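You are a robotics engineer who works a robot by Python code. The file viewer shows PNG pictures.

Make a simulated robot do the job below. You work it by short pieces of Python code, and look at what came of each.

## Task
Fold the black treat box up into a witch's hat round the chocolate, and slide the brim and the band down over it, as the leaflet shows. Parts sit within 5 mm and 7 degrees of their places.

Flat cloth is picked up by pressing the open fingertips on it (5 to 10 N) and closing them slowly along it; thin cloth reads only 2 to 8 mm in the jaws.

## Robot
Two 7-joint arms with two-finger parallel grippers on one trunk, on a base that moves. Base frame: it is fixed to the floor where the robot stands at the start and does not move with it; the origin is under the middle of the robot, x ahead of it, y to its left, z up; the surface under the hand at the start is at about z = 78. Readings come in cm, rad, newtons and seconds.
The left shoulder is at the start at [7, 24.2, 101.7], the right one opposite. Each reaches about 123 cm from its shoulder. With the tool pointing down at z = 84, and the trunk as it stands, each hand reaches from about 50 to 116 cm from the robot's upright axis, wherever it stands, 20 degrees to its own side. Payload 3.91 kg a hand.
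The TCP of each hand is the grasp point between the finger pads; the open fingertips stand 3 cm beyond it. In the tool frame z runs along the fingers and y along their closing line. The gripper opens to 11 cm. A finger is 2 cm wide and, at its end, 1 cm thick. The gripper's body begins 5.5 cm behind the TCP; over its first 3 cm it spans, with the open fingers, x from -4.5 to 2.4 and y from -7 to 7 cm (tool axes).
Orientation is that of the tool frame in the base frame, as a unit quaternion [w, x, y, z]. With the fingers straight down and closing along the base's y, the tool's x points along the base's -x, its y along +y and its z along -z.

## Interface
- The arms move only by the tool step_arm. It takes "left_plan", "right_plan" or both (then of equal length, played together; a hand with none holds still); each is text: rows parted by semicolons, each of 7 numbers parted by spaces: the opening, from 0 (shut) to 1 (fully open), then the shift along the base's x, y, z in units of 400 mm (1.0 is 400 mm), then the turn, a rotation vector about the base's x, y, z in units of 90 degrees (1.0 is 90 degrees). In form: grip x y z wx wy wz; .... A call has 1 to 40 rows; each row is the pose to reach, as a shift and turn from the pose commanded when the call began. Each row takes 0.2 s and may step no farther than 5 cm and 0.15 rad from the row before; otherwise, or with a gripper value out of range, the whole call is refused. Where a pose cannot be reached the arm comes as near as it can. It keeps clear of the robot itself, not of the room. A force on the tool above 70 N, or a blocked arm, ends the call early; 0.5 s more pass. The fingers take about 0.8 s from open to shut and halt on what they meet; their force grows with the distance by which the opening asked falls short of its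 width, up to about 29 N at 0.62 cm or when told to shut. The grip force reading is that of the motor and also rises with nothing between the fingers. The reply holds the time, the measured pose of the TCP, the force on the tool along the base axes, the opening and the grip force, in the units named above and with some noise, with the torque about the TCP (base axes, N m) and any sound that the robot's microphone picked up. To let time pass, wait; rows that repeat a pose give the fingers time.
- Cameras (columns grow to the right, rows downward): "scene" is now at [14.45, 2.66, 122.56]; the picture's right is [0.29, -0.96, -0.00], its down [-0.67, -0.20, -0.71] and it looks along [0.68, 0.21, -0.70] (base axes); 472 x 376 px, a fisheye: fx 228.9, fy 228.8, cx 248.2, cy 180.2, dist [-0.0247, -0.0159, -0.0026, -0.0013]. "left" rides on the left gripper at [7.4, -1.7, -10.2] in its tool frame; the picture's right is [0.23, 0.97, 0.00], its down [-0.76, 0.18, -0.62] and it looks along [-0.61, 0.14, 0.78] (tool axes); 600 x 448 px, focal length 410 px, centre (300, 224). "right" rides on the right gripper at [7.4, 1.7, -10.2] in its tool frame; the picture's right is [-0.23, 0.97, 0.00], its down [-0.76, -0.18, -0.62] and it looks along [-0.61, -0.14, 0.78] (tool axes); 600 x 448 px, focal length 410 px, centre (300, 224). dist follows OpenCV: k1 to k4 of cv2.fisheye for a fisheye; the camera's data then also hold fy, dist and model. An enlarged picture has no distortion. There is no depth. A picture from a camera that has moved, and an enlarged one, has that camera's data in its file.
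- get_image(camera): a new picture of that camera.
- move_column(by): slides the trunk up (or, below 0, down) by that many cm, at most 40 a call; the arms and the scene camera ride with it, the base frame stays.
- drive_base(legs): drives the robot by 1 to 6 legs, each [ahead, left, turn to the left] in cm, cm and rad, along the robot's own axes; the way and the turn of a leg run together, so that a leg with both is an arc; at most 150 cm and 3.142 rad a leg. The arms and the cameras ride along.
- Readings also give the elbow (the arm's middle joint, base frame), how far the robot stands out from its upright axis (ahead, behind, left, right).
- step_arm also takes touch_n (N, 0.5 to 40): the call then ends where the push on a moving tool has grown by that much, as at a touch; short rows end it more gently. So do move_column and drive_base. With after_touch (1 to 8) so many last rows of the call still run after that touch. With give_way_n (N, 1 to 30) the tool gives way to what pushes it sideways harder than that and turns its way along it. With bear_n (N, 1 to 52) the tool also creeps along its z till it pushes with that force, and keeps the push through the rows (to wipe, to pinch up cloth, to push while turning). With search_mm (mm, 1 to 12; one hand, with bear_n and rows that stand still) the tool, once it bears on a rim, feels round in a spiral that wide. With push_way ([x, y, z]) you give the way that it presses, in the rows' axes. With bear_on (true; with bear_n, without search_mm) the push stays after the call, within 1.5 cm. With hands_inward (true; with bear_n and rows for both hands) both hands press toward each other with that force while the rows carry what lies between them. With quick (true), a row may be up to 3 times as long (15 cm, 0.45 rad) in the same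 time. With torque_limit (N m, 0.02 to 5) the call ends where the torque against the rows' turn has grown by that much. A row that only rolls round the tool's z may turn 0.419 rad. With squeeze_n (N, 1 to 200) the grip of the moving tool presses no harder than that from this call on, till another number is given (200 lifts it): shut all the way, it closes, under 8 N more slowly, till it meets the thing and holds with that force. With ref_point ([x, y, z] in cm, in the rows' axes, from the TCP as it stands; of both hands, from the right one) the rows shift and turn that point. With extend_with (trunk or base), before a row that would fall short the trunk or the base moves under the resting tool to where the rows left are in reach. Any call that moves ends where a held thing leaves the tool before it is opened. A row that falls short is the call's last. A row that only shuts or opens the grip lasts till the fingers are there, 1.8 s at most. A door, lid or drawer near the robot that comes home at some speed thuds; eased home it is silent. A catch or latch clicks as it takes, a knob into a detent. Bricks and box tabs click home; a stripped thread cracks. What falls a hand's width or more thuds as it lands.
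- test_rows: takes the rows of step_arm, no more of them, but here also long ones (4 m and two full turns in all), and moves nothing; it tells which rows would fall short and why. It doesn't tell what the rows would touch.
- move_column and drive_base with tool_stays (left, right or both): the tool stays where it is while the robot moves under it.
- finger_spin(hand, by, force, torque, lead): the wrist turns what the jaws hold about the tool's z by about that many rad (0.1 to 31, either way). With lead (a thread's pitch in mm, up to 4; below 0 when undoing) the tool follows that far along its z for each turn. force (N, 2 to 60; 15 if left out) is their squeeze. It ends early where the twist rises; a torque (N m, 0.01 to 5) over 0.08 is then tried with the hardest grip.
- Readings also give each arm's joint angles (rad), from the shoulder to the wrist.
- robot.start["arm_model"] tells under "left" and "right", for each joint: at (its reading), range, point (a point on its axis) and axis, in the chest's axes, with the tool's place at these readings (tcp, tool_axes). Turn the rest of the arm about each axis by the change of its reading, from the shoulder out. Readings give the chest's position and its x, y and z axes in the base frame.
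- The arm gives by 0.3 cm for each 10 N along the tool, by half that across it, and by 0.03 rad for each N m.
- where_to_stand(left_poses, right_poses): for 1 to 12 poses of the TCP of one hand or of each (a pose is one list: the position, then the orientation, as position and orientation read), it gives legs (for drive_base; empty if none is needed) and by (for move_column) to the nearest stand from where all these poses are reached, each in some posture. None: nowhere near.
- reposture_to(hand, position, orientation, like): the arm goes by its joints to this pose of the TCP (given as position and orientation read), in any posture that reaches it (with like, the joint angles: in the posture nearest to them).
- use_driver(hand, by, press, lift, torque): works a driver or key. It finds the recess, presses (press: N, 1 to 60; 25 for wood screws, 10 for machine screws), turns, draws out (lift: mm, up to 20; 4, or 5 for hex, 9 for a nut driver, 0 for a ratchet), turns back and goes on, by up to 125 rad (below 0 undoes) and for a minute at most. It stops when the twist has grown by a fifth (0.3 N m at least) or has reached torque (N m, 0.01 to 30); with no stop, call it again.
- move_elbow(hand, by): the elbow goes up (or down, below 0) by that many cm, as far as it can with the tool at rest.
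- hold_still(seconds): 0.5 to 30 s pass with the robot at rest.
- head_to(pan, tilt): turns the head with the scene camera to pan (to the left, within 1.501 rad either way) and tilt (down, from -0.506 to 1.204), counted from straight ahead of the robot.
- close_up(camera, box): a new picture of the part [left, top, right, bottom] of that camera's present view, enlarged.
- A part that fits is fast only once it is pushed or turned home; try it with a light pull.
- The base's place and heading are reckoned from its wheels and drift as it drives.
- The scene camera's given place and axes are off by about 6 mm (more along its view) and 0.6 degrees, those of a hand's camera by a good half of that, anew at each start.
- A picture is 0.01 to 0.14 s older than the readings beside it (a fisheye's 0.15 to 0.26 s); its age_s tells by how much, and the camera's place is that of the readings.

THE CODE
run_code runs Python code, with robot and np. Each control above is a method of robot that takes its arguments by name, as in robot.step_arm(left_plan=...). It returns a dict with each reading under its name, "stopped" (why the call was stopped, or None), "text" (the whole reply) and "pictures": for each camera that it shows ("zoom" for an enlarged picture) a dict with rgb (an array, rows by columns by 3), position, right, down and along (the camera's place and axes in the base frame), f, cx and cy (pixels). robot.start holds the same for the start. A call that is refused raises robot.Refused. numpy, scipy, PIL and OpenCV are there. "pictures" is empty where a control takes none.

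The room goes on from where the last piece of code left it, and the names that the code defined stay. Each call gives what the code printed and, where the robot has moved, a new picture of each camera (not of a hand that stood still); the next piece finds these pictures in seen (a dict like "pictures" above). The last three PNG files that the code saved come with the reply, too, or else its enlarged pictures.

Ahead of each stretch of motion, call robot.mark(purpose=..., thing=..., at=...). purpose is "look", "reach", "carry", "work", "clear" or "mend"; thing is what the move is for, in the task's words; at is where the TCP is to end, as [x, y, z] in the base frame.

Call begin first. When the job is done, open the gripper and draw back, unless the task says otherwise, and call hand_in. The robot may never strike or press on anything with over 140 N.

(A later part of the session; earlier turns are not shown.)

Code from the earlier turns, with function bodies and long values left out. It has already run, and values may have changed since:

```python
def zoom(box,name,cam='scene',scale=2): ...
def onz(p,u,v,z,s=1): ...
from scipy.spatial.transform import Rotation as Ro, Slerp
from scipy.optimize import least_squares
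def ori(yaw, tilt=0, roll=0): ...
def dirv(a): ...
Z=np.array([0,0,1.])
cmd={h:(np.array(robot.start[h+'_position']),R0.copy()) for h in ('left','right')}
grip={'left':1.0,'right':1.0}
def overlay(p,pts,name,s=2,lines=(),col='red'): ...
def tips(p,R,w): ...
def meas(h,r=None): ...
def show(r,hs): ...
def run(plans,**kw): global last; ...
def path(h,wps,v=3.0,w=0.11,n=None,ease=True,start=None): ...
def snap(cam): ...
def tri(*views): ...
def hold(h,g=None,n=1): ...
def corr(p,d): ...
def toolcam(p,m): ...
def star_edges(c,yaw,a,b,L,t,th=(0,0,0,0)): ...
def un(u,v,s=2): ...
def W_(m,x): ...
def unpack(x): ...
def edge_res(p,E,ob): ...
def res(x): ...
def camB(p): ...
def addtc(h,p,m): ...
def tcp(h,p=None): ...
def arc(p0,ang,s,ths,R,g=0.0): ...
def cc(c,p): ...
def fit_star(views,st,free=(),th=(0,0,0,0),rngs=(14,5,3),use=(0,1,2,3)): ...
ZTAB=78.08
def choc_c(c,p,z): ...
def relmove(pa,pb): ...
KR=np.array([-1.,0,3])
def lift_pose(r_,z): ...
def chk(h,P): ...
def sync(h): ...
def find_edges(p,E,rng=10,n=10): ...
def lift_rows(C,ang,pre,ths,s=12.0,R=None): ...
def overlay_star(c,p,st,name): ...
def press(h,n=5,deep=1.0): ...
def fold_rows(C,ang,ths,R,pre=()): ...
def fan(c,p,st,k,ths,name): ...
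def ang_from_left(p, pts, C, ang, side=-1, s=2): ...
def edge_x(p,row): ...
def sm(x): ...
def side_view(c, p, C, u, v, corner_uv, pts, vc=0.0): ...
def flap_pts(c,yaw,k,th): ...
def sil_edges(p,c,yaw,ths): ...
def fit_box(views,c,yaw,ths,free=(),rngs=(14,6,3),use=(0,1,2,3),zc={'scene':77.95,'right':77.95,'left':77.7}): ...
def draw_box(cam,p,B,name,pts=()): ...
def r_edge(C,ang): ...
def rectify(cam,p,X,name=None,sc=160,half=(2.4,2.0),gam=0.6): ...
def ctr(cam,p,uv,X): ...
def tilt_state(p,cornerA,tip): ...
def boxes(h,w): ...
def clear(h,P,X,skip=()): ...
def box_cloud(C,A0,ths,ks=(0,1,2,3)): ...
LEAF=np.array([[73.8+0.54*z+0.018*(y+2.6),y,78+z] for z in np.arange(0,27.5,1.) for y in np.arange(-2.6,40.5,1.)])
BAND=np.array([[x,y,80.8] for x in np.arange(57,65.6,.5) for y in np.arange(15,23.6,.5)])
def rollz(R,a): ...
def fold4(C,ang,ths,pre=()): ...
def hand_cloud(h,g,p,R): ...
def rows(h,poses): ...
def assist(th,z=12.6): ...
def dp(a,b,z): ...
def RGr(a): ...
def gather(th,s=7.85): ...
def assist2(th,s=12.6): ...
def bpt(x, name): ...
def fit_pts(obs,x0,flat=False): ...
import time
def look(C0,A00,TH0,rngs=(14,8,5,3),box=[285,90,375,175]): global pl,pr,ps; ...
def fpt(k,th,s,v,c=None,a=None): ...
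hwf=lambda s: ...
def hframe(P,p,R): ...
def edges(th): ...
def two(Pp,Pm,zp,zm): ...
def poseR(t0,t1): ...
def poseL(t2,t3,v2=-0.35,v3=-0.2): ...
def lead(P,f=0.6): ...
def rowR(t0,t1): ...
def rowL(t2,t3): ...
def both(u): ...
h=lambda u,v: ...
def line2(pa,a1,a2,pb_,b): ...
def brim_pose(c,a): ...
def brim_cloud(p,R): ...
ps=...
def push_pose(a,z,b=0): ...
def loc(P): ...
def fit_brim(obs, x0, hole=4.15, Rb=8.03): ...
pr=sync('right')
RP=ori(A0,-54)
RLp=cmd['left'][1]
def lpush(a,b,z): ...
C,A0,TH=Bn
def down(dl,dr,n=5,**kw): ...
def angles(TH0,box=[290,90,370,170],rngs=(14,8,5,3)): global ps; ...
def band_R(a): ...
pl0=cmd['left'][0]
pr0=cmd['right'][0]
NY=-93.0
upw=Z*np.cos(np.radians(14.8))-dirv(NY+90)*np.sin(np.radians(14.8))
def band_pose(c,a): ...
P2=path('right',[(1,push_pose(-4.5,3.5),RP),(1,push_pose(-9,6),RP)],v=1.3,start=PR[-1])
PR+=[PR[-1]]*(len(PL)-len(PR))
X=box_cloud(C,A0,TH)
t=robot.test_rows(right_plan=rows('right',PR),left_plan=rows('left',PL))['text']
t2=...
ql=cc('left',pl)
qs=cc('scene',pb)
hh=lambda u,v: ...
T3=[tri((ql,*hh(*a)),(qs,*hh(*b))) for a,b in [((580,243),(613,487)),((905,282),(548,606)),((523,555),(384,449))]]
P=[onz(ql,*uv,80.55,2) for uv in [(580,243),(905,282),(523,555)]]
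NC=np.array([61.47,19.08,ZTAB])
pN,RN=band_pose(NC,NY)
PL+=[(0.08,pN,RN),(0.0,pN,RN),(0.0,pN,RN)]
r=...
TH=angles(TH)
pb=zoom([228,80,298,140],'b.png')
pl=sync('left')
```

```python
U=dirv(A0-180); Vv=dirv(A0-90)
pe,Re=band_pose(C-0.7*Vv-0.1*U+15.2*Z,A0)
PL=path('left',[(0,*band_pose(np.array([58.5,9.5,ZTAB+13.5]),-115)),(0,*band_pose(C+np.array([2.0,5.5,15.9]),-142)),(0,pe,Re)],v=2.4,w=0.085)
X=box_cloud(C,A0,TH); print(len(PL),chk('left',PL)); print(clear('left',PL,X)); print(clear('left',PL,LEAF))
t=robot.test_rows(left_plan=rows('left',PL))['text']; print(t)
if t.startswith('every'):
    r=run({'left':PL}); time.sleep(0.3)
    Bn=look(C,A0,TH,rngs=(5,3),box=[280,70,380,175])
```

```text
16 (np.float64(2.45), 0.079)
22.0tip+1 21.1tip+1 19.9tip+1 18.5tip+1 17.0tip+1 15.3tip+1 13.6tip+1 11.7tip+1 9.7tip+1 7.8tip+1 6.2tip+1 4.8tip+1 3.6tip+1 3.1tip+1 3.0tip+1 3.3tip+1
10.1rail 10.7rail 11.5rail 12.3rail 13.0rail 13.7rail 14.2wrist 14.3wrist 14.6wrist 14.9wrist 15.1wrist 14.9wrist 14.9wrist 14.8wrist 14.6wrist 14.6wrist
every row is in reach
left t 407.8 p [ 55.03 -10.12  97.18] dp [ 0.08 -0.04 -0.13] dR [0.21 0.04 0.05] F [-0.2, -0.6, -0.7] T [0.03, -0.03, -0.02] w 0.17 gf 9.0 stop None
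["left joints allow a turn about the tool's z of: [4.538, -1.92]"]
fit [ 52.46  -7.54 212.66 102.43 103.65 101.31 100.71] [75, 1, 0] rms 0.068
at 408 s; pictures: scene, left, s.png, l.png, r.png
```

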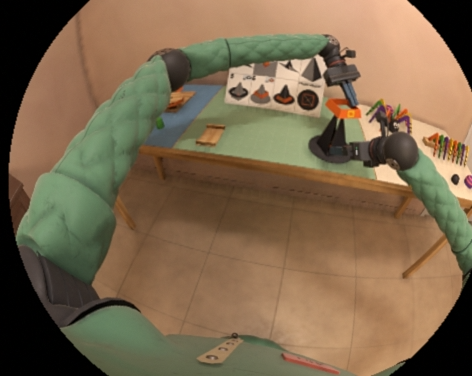

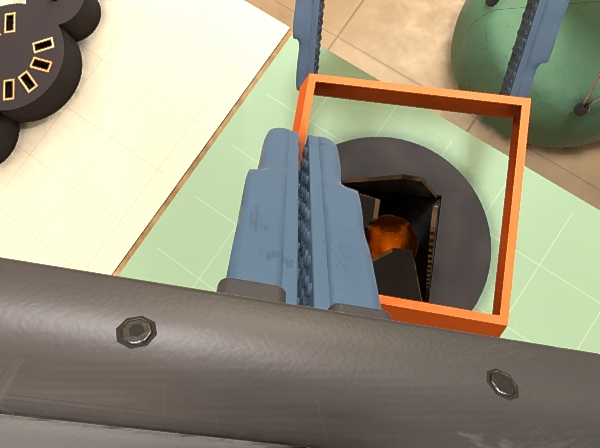

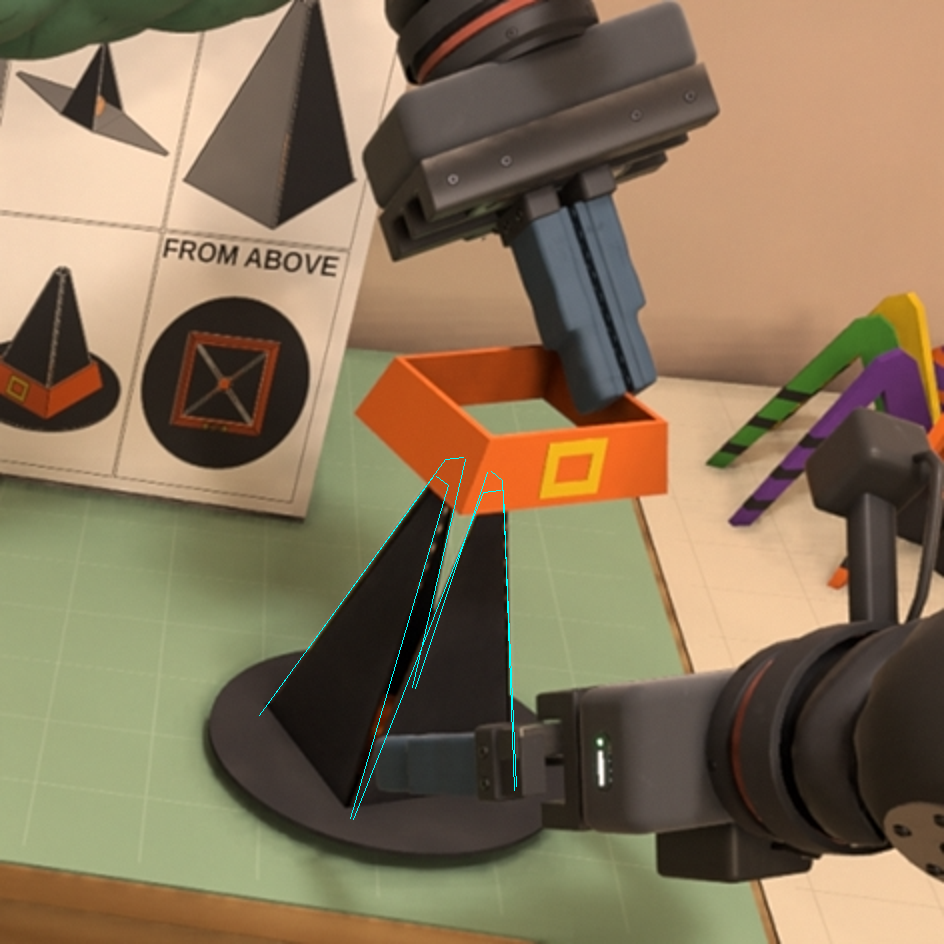

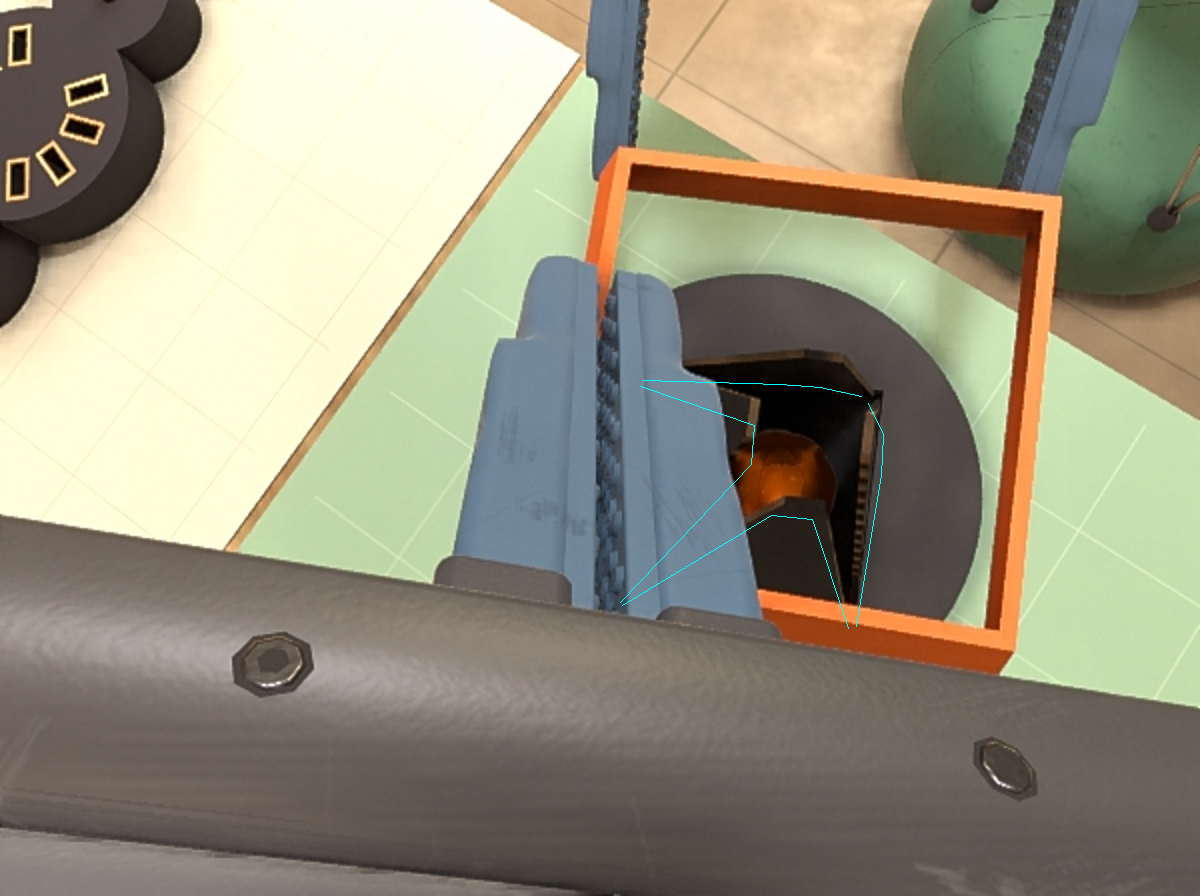

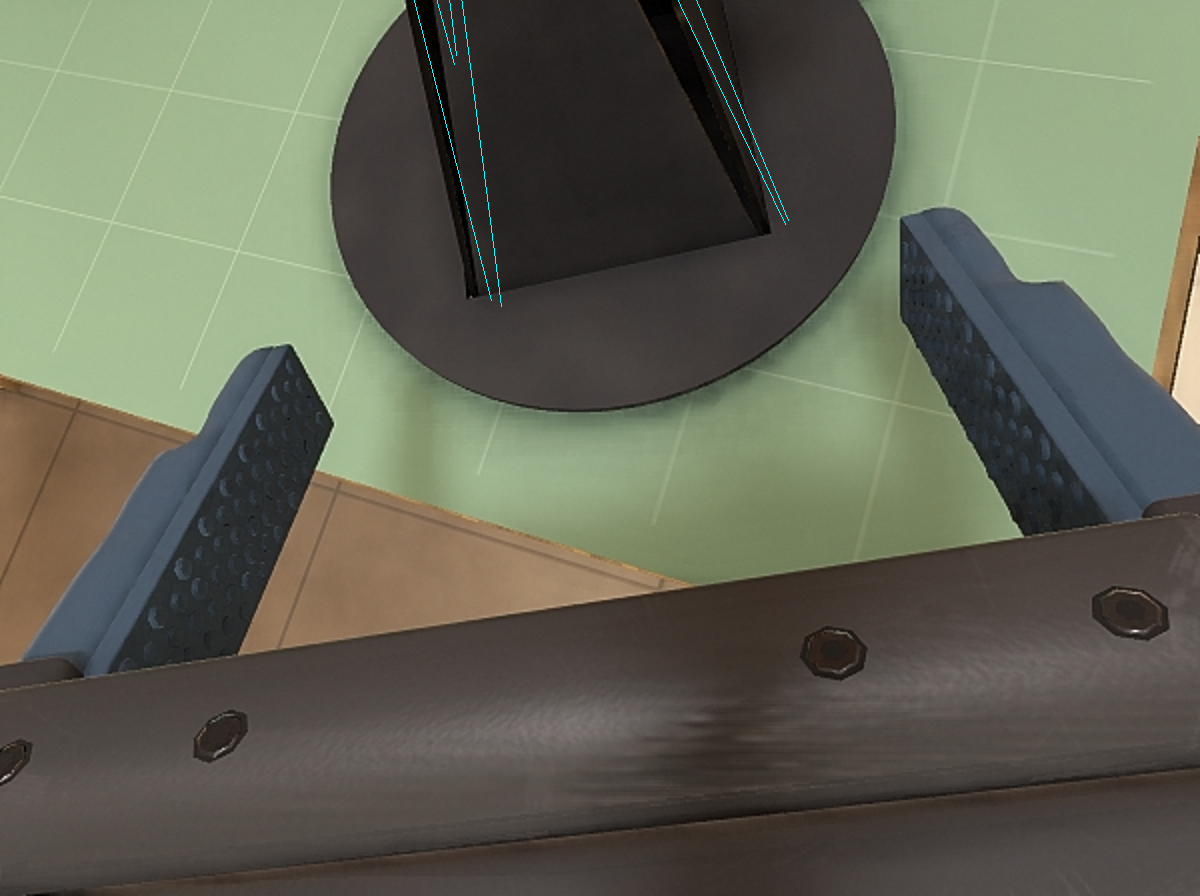

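```python
xb=fit_brim([('left',pl,{3:(883,391)},[(760,274),(981,490),(950,612),(680,287)]),
             ('right',pr,{3:(467,298),0:(771,233)},[(331,190),(585,408),(895,120),(402,343),(800,333),(405,0),(862,0)]),
             ('scene',ps,{3:(352,806),2:(270,704)},[(208,730),(420,851)])],[0,0,1.2,0,0,0])
pz=zoom([330,160,460,320],'z.png','left'); q=cc('left',pz)
Cb=C+xb[0]*U+xb[1]*Vv
overlay(q,[],'z.png',lines=[[Cb+1.9*dirv(a)+(1.57-0.35)*Z for a in range(0,361,10)],[Cb+4.15*2**.5*dirv(A0+xb[3]+45+a)+(xb[2]-0.35)*Z for a in range(0,361,90)]])
```

```text
brim [-0.15 -0.16  1.03  0.8  -0.13  0.64  4.09  8.02] rms 0.088
at 408 s; pictures: z.png
```

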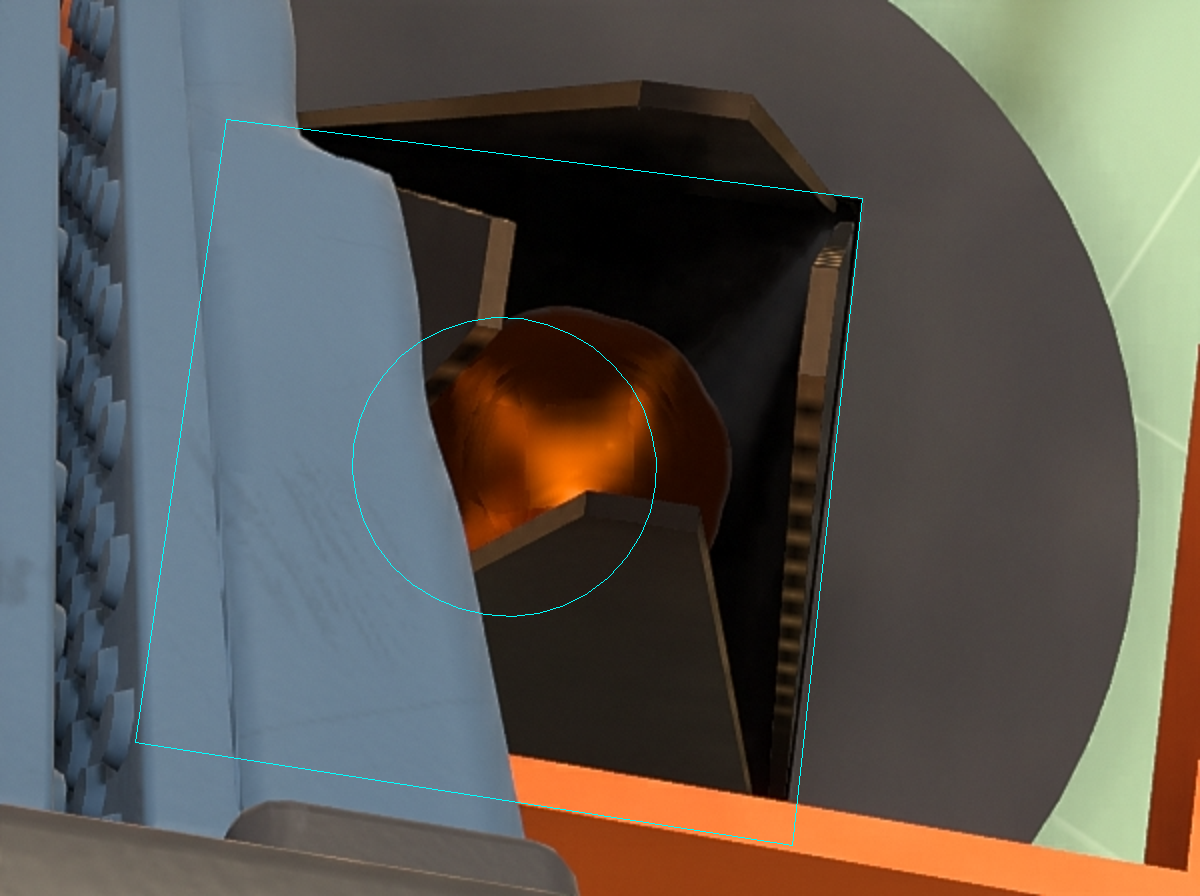

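```python
C=Cb.copy(); A0=A0+xb[3]; U=dirv(A0-180); Vv=dirv(A0-90); print(C,A0)
P=np.array([onz(q,*uv,ZTAB+1.22,2) for uv in [(505,316),(560,306),(615,316),(680,352),(718,410),(730,465),(716,530)]])[:,:2]
s=least_squares(lambda x:np.r_[np.linalg.norm(P-x[:2],axis=1)-x[2],(x[2]-1.9)],[*C[:2],1.9]); print('choc',loc(np.r_[s.x[:2],ZTAB]),s.x[2])
TH=angles([99,101.5,101.5,101.5]); pr=sync('right'); pl=sync('left')
def nudge_pose(th,s_,R,u=0.3):
    t=np.radians(th); n=Vv*np.sin(t)-Z*np.cos(t)
    cs=np.array([[a*0.93,b*0.93,2.95] for a in (-1,1) for b in (-1,1)])@R.T
    lead_=cs[np.argsort(cs@n)[:1]][0]; side=np.sign((lead_@R)[1]); mid=R@np.array([0,side*0.93,2.95])
    F=fpt(3,th,s_,-u); return F-mid+((mid-lead_)@n)*n
for hd in (150,142):
    RNg=ori(hd,-55)
    P1=path('right',[(0.3,C-8.5*U+4*Vv+7.5*Z-ori(185,-55)@KR,ori(185,-55)),(0,C-4*U+6*Vv+8*Z-ori(hd+8,-55)@KR,ori(hd+8,-55)),(0,nudge_pose(94,8.8,RNg),RNg)],v=1.6,w=0.08)
    P2=[(0,nudge_pose(th,s_,RNg),RNg) for th,s_ in zip(np.linspace(96,133,14),np.linspace(8.7,6.0,14))]
    print(hd,len(P1),robot.test_rows(right_plan=rows('right',P1+P2))['text'])
    print(clear('right',P1,box_cloud(C,A0,TH))); print(clear('right',P2,np.r_[box_cloud(C,A0,TH,ks=(0,2)),box_cloud(C,A0,[94]*4,ks=(0,2))]))
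    for d in (0,5,8):
        XL=np.r_[hand_cloud('left',0,cmd['left'][0]+d*dirv(-16),cmd['left'][1]),[C-0.6*Vv+d*dirv(-16)+a*U+b*Vv+z*Z for a in np.linspace(-4.4,4.4,9) for b in (-4.4,4.4) for z in (15.1,17.9)]]
        print(d,clear('right',(P1+P2)[::3]+P2[-1:],XL))
```

```text
[51.87 -7.53 78.08] 209.5681616996437
choc [-0.2   0.82  0.  ] 1.9530542118214627
angles [101.39 103.32  99.81  99.92] 65
right tcp [ 42.54 -12.62  86.58] was [ 42.45 -12.58  86.65] dR [ 0.36  0.53 -0.04]
left tcp [ 55.   -10.17  97.12] was [ 54.95 -10.08  97.31] dR [0.09 0.1  0.01]
150 17 every row is in reach
5.6tip+1 5.6tip+1 5.6tip-1 5.5tip-1 5.4tip-1 5.3tip-1 5.1tip-1 4.9tip-1 4.6tip-1 4.1tip-1 3.7tip-1 3.2tip-1 2.7tip+1 2.0tip+1 1.4tip+1 1.1tip+1 0.9tip+1
2.5tip+1 2.1tip-1 1.7tip-1 1.3tip-1 1.0tip-1 0.7tip-1 0.7tip-1 0.8tip-1 0.9tip-1 0.9tip-1 1.0tip-1 1.0tip-1 1.1tip-1 1.1tip-1
0 8.0fin-1 7.1tip-1 6.3tip-1 5.4fin+1 4.5fin+1 3.9fin+1 2.8rail 1.9rail 1.7cam 0.7cam 0.0cam 0.0cam
5 10.6tip+1 10.2tip+1 9.5tip+1 8.5tip+1 7.5tip+1 6.3fin+1 5.9fin+1 5.8fin+1 5.7cam 4.6cam 4.0cam 4.0cam
8 12.1tip+1 11.9tip+1 11.7tip+1 10.9tip+1 9.8tip+1 7.9tip+1 7.5tip+1 7.5fin+1 7.7fin+1 7.2cam 6.7cam 6.7cam
142 19 every row is in reach
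5.5tip+1 5.5tip+1 5.6tip-1 5.5tip-1 5.4tip-1 5.3tip-1 5.1tip-1 5.0tip-1 4.8tip-1 4.4tip-1 4.1tip-1 3.8tip-1 3.4tip-1 3.1tip-1 2.7tip-1 2.0tip+1 1.4tip+1 1.1tip+1 0.9tip+1
2.3tip-1 1.9tip-1 1.5tip-1 1.1tip-1 0.8tip-1 0.6tip-1 0.7tip-1 0.8tip-1 0.8tip-1 0.9tip-1 0.9tip-1 1.0tip-1 1.0tip-1 1.1tip-1
0 8.0fin+1 7.1fin-1 6.3tip-1 5.6fin-1 4.9fin+1 4.4fin+1 4.0fin+1 3.0rail 2.2rail 1.8cam 0.9cam 0.5cam
5 10.6tip+1 10.1tip+1 9.5tip+1 8.9tip+1 8.1tip+1 7.1tip+1 6.3tip+1 5.9fin+1 6.0fin+1 5.5cam 4.5cam 4.1cam
8 12.1tip+1 11.8tip+1 11.7tip+1 11.3tip+1 10.4tip-1 9.2tip-1 7.7tip+1 7.5tip+1 7.5fin+1 7.9fin+1 7.0cam 6.7cam
at 408 s; pictures: scene, s.png, s2.png
```

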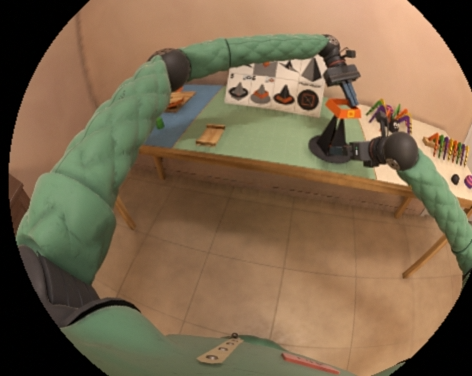

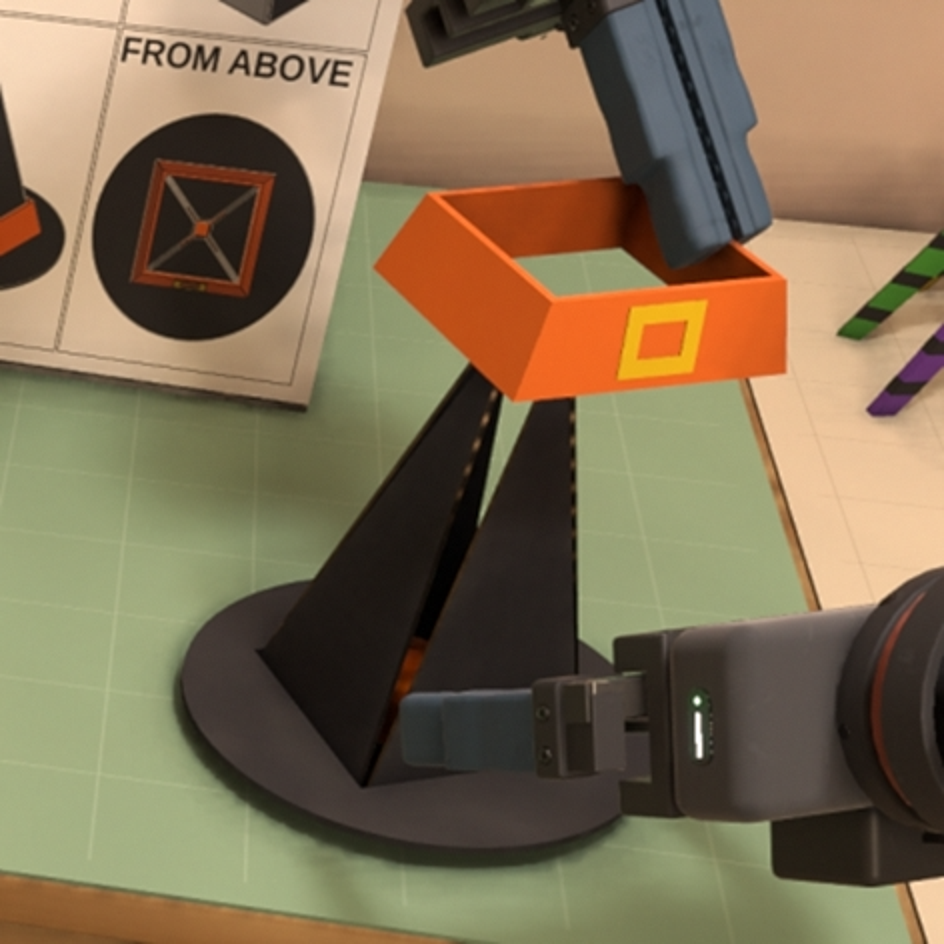

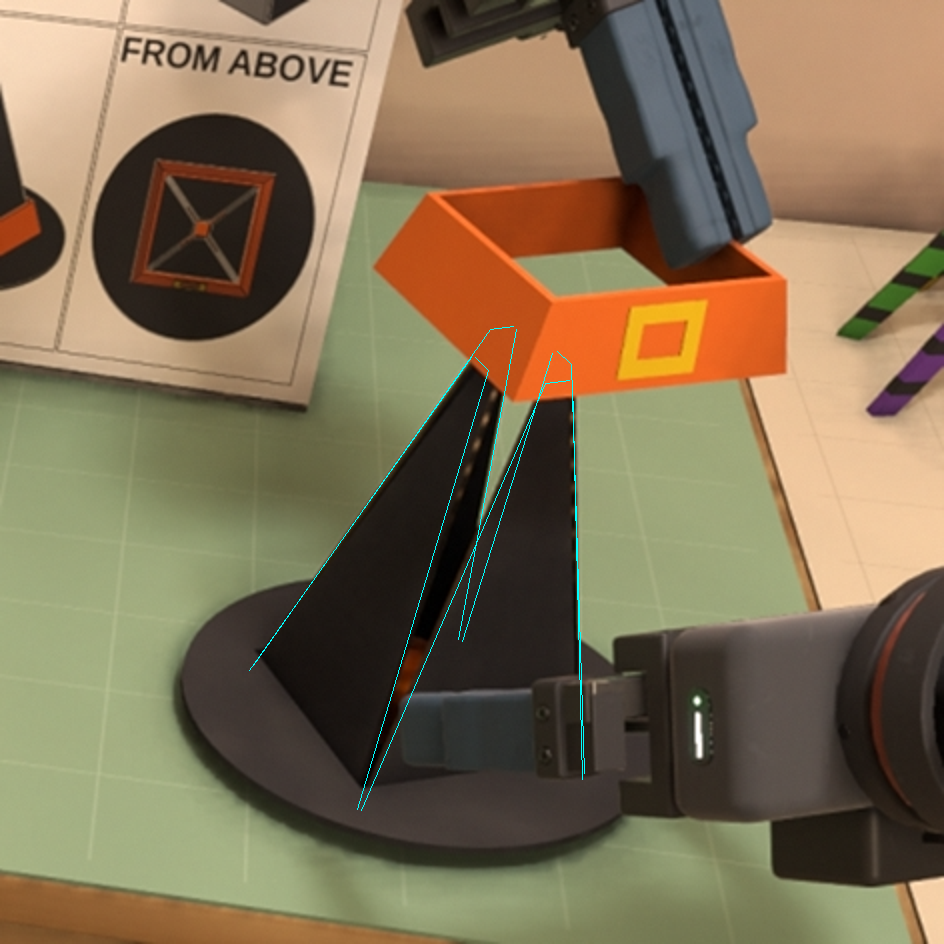

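```python
RNg=ori(150,-55); pHov=cmd['left'][0].copy()
PR=path('right',[(0.3,C-8.5*U+4*Vv+7.5*Z-ori(185,-55)@KR,ori(185,-55)),(0,C-4*U+6*Vv+8*Z-ori(158,-55)@KR,ori(158,-55)),(0,nudge_pose(96,8.8,RNg,0.5),RNg)],v=1.6,w=0.08)
PL=path('left',[(0,pHov+4*dirv(-16)+0.3*Z,cmd['left'][1])],n=len(PR))
t=robot.test_rows(right_plan=rows('right',PR),left_plan=rows('left',PL))['text']; print(t)
if t.startswith('every'):
    robot.mark(purpose='mend',thing='the chocolate, which has slid off the middle',at=list(map(float,nudge_pose(133,6,RNg,0.5))))
    r=run({'right':PR,'left':PL},squeeze_n=12); print(r['right_elbow'],r['right_joint angles'])
    time.sleep(0.3)
    pr=sync('right'); pl=sync('left'); ps=zoom([275,75,385,180],'s.png')
    draw_box('right',pr,(C,A0,TH),'r.png',pts=[fpt(3,101,8.5,-0.5)]); overlay(pl,[],'l.png')
```

```text
every row is in reach
right t 412.5 p [48.8  -1.94 88.77] dp [-0.01  0.04  0.13] dR [ 0.3   0.04 -0.17] F [0.3, 0.5, 0.0] T [0.0, 0.0, -0.03] w 1.85 gf 0.0 stop None
left t 412.5 p [ 58.84 -11.34  97.56] dp [-0.01 -0.06  0.14] dR [-0.14 -0.04  0.07] F [0.5, 0.0, -0.9] T [0.02, -0.02, 0.01] w 0.16 gf 11.9 stop None
["left joints allow a turn about the tool's z of: [4.363, -1.92]", "right joints allow a turn about the tool's z of: [1.222, -5.411]"]
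[28.92, -44.03, 99.56] [1.52, 0.442, -1.543, 1.983, -2.525, 1.984, 1.857]
right tcp [48.75 -1.9  88.79] was [48.81 -1.98 88.64] dR [ 0.38  0.07 -0.14]
left tcp [ 58.85 -11.32  97.58] was [ 58.85 -11.28  97.42] dR [-0.21 -0.02 -0.01]
at 413 s; pictures: scene, right, left, s.png, r.png, l.png
```

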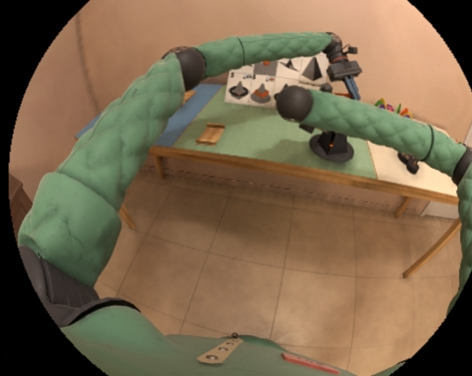

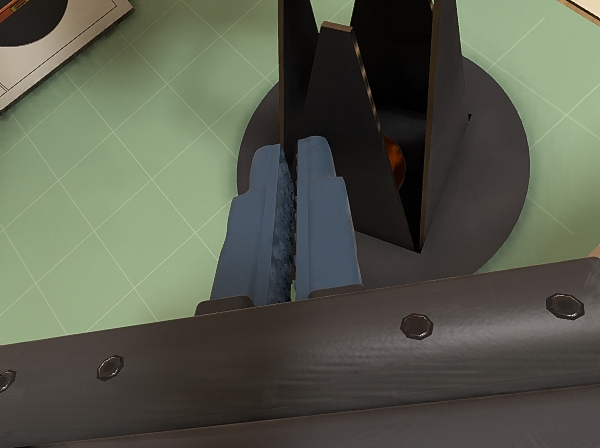

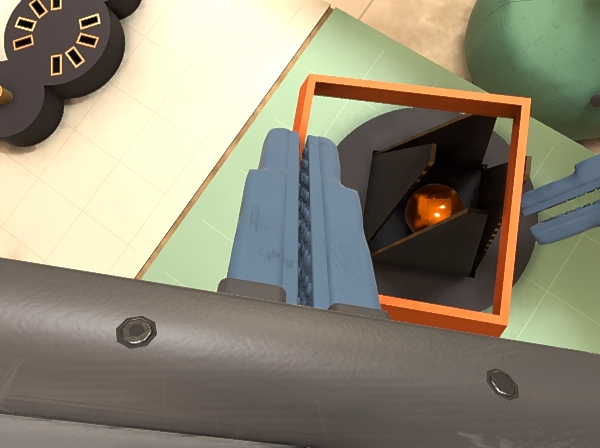

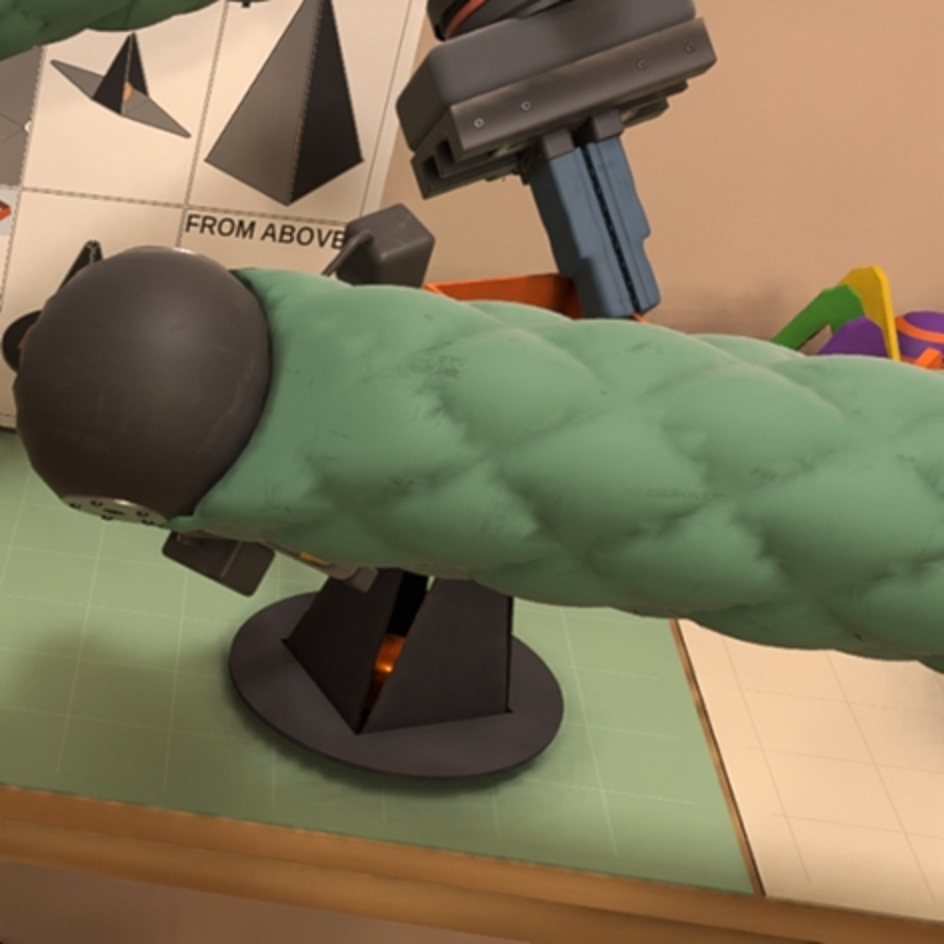

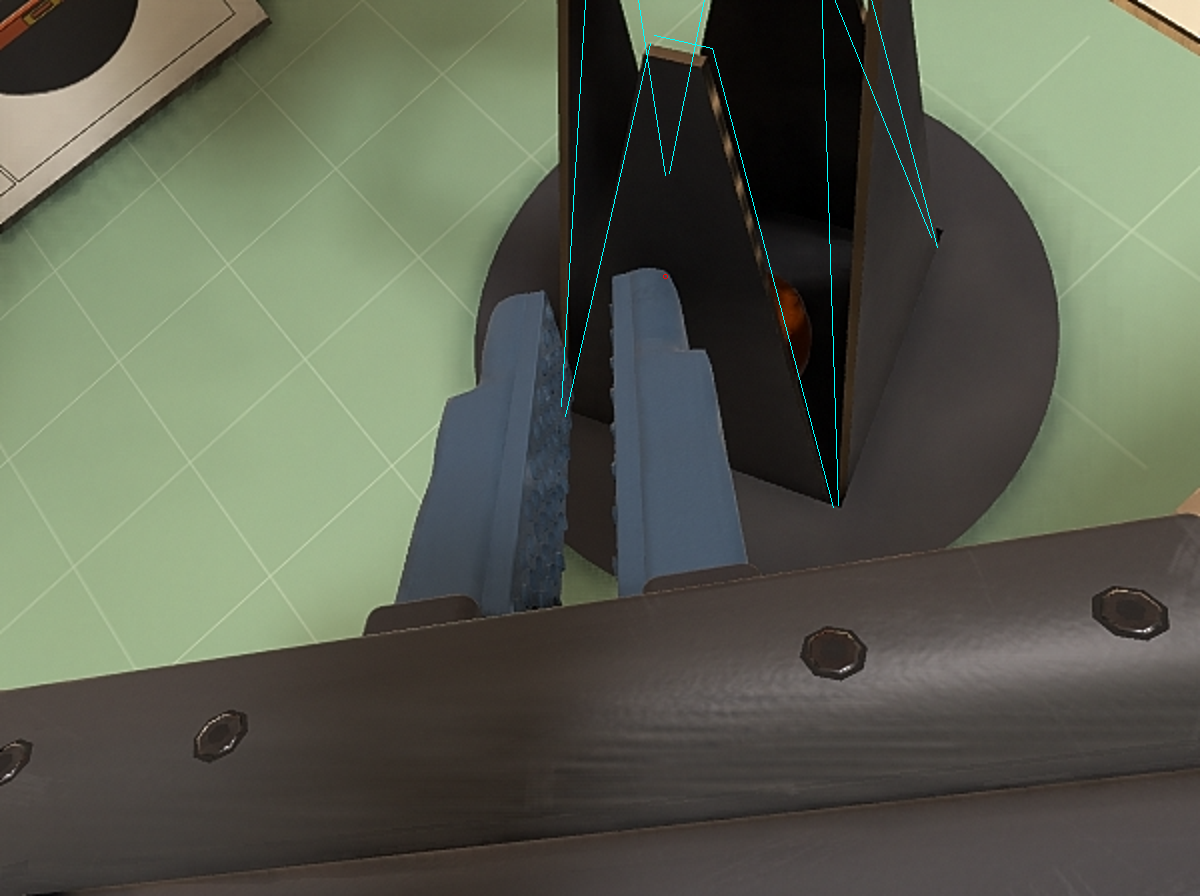

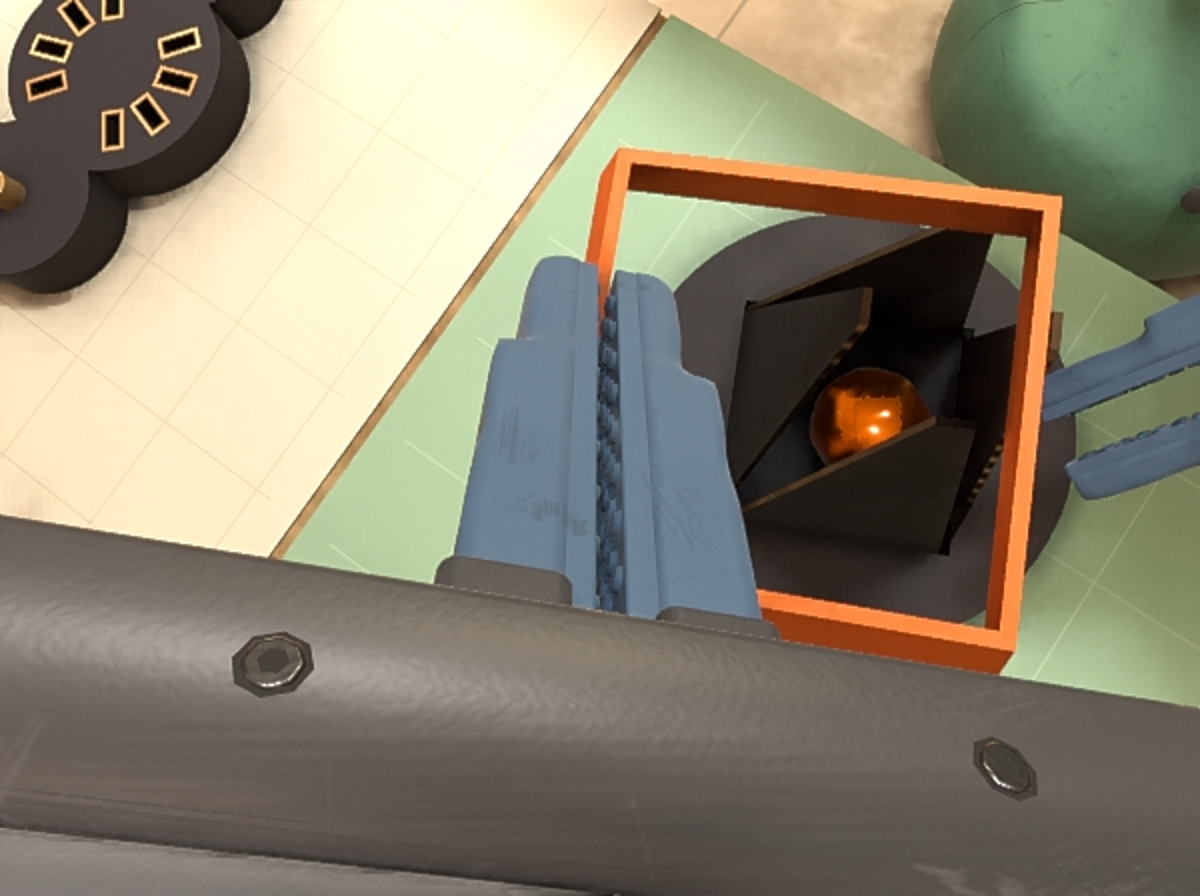

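```python
pz=zoom([345,125,515,295],'z.png','left'); q=cc('left',pz)
overlay(q,[],'z.png',lines=[[C+1.9*dirv(a)+(1.57-0.35)*Z for a in range(0,361,10)],[C+4.15*2**.5*dirv(A0+45+a)+(1.03-0.35)*Z for a in range(0,361,90)]])
pr=snap('right')[0]; draw_box('right',pr,(C,A0,[99.5,102,101.5,100]),'r.png',pts=[fpt(3,101,8.5,-0.5)])
```

```text
at 413 s; pictures: z.png, r.png
```

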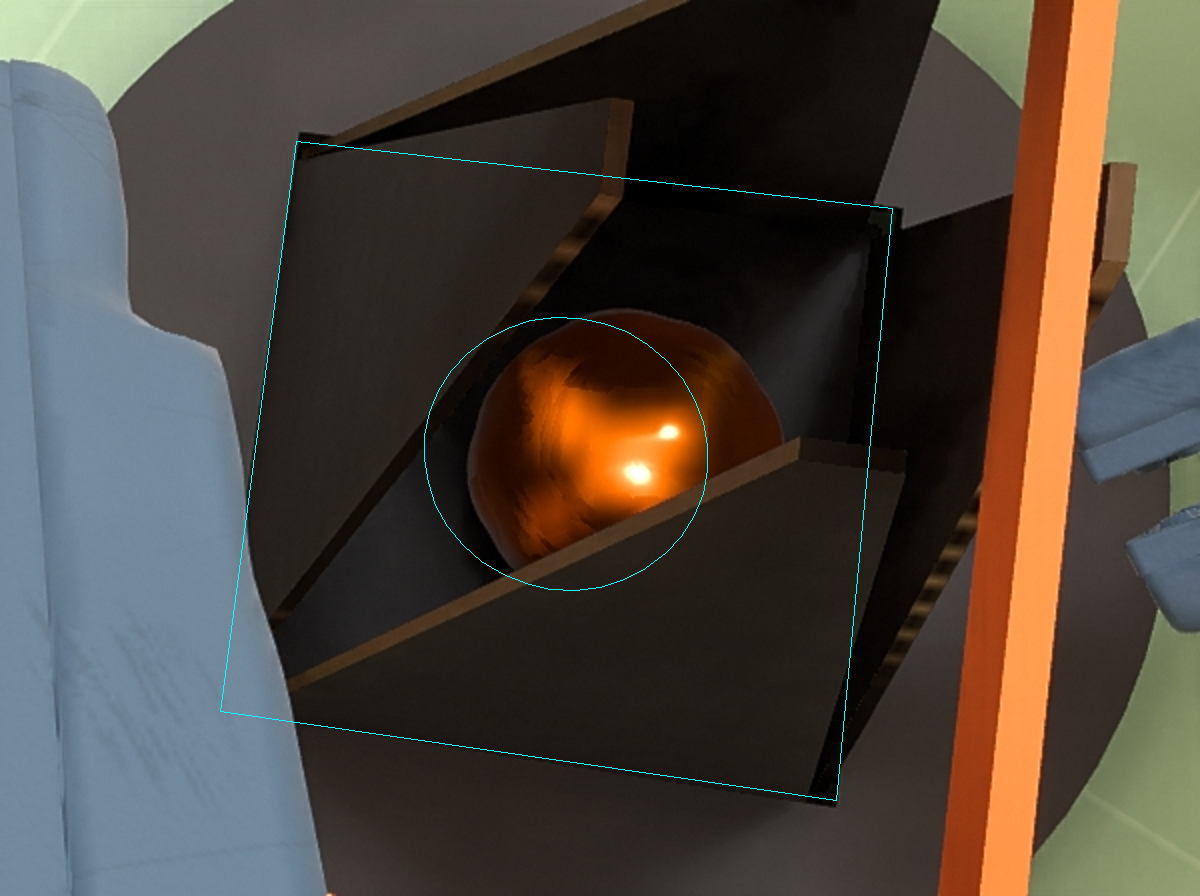

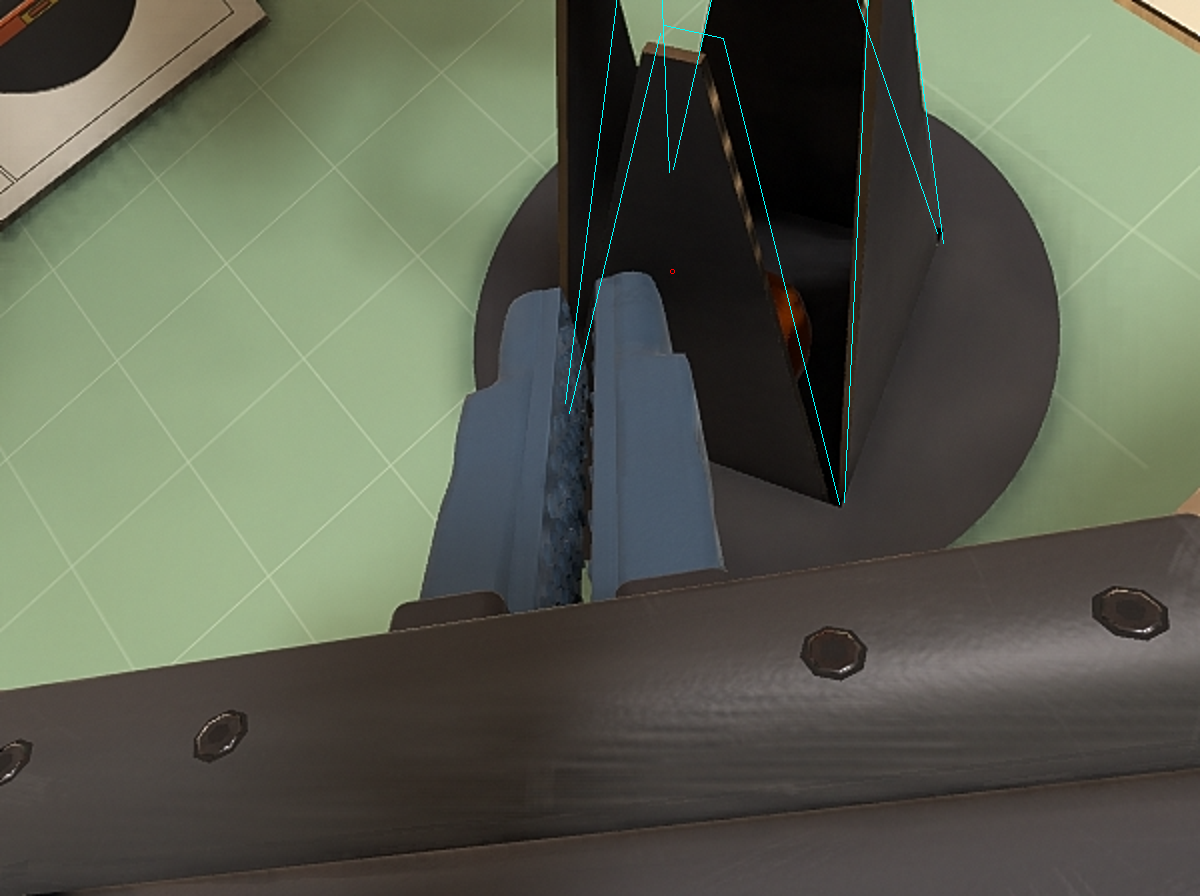

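```python
sfun=lambda th: np.interp(th,[96,122,134],[8.8,6.6,6.0])
PR=[(0,nudge_pose(th,sfun(th),RNg,0.4),RNg) for th in np.linspace(97,122,13)]
r=run({'right':PR+[PR[-1]]},touch_n=3)
time.sleep(0.4)
pz=zoom([335,115,525,305],'z.png','left'); pr=sync('right'); draw_box('right',pr,(C,A0,[97,95,97,122]),'r.png'); ps=zoom([295,110,370,175],'s.png')
```

```text
right t 416.0 p [50.14 -4.65 85.41] dp [-0.04 -0.06 -0.04] dR [ 0.44  0.16 -0.11] F [0.1, -0.1, 0.1] T [-0.04, 0.02, 0.01] w 0.0 gf 12.5 stop None
["right joints allow a turn about the tool's z of: [1.396, -5.411]"]
right tcp [50.09 -4.56 85.42] was [50.18 -4.59 85.45] dR [ 0.4   0.13 -0.22]
at 416 s; pictures: scene, right, z.png, r.png, s.png
```

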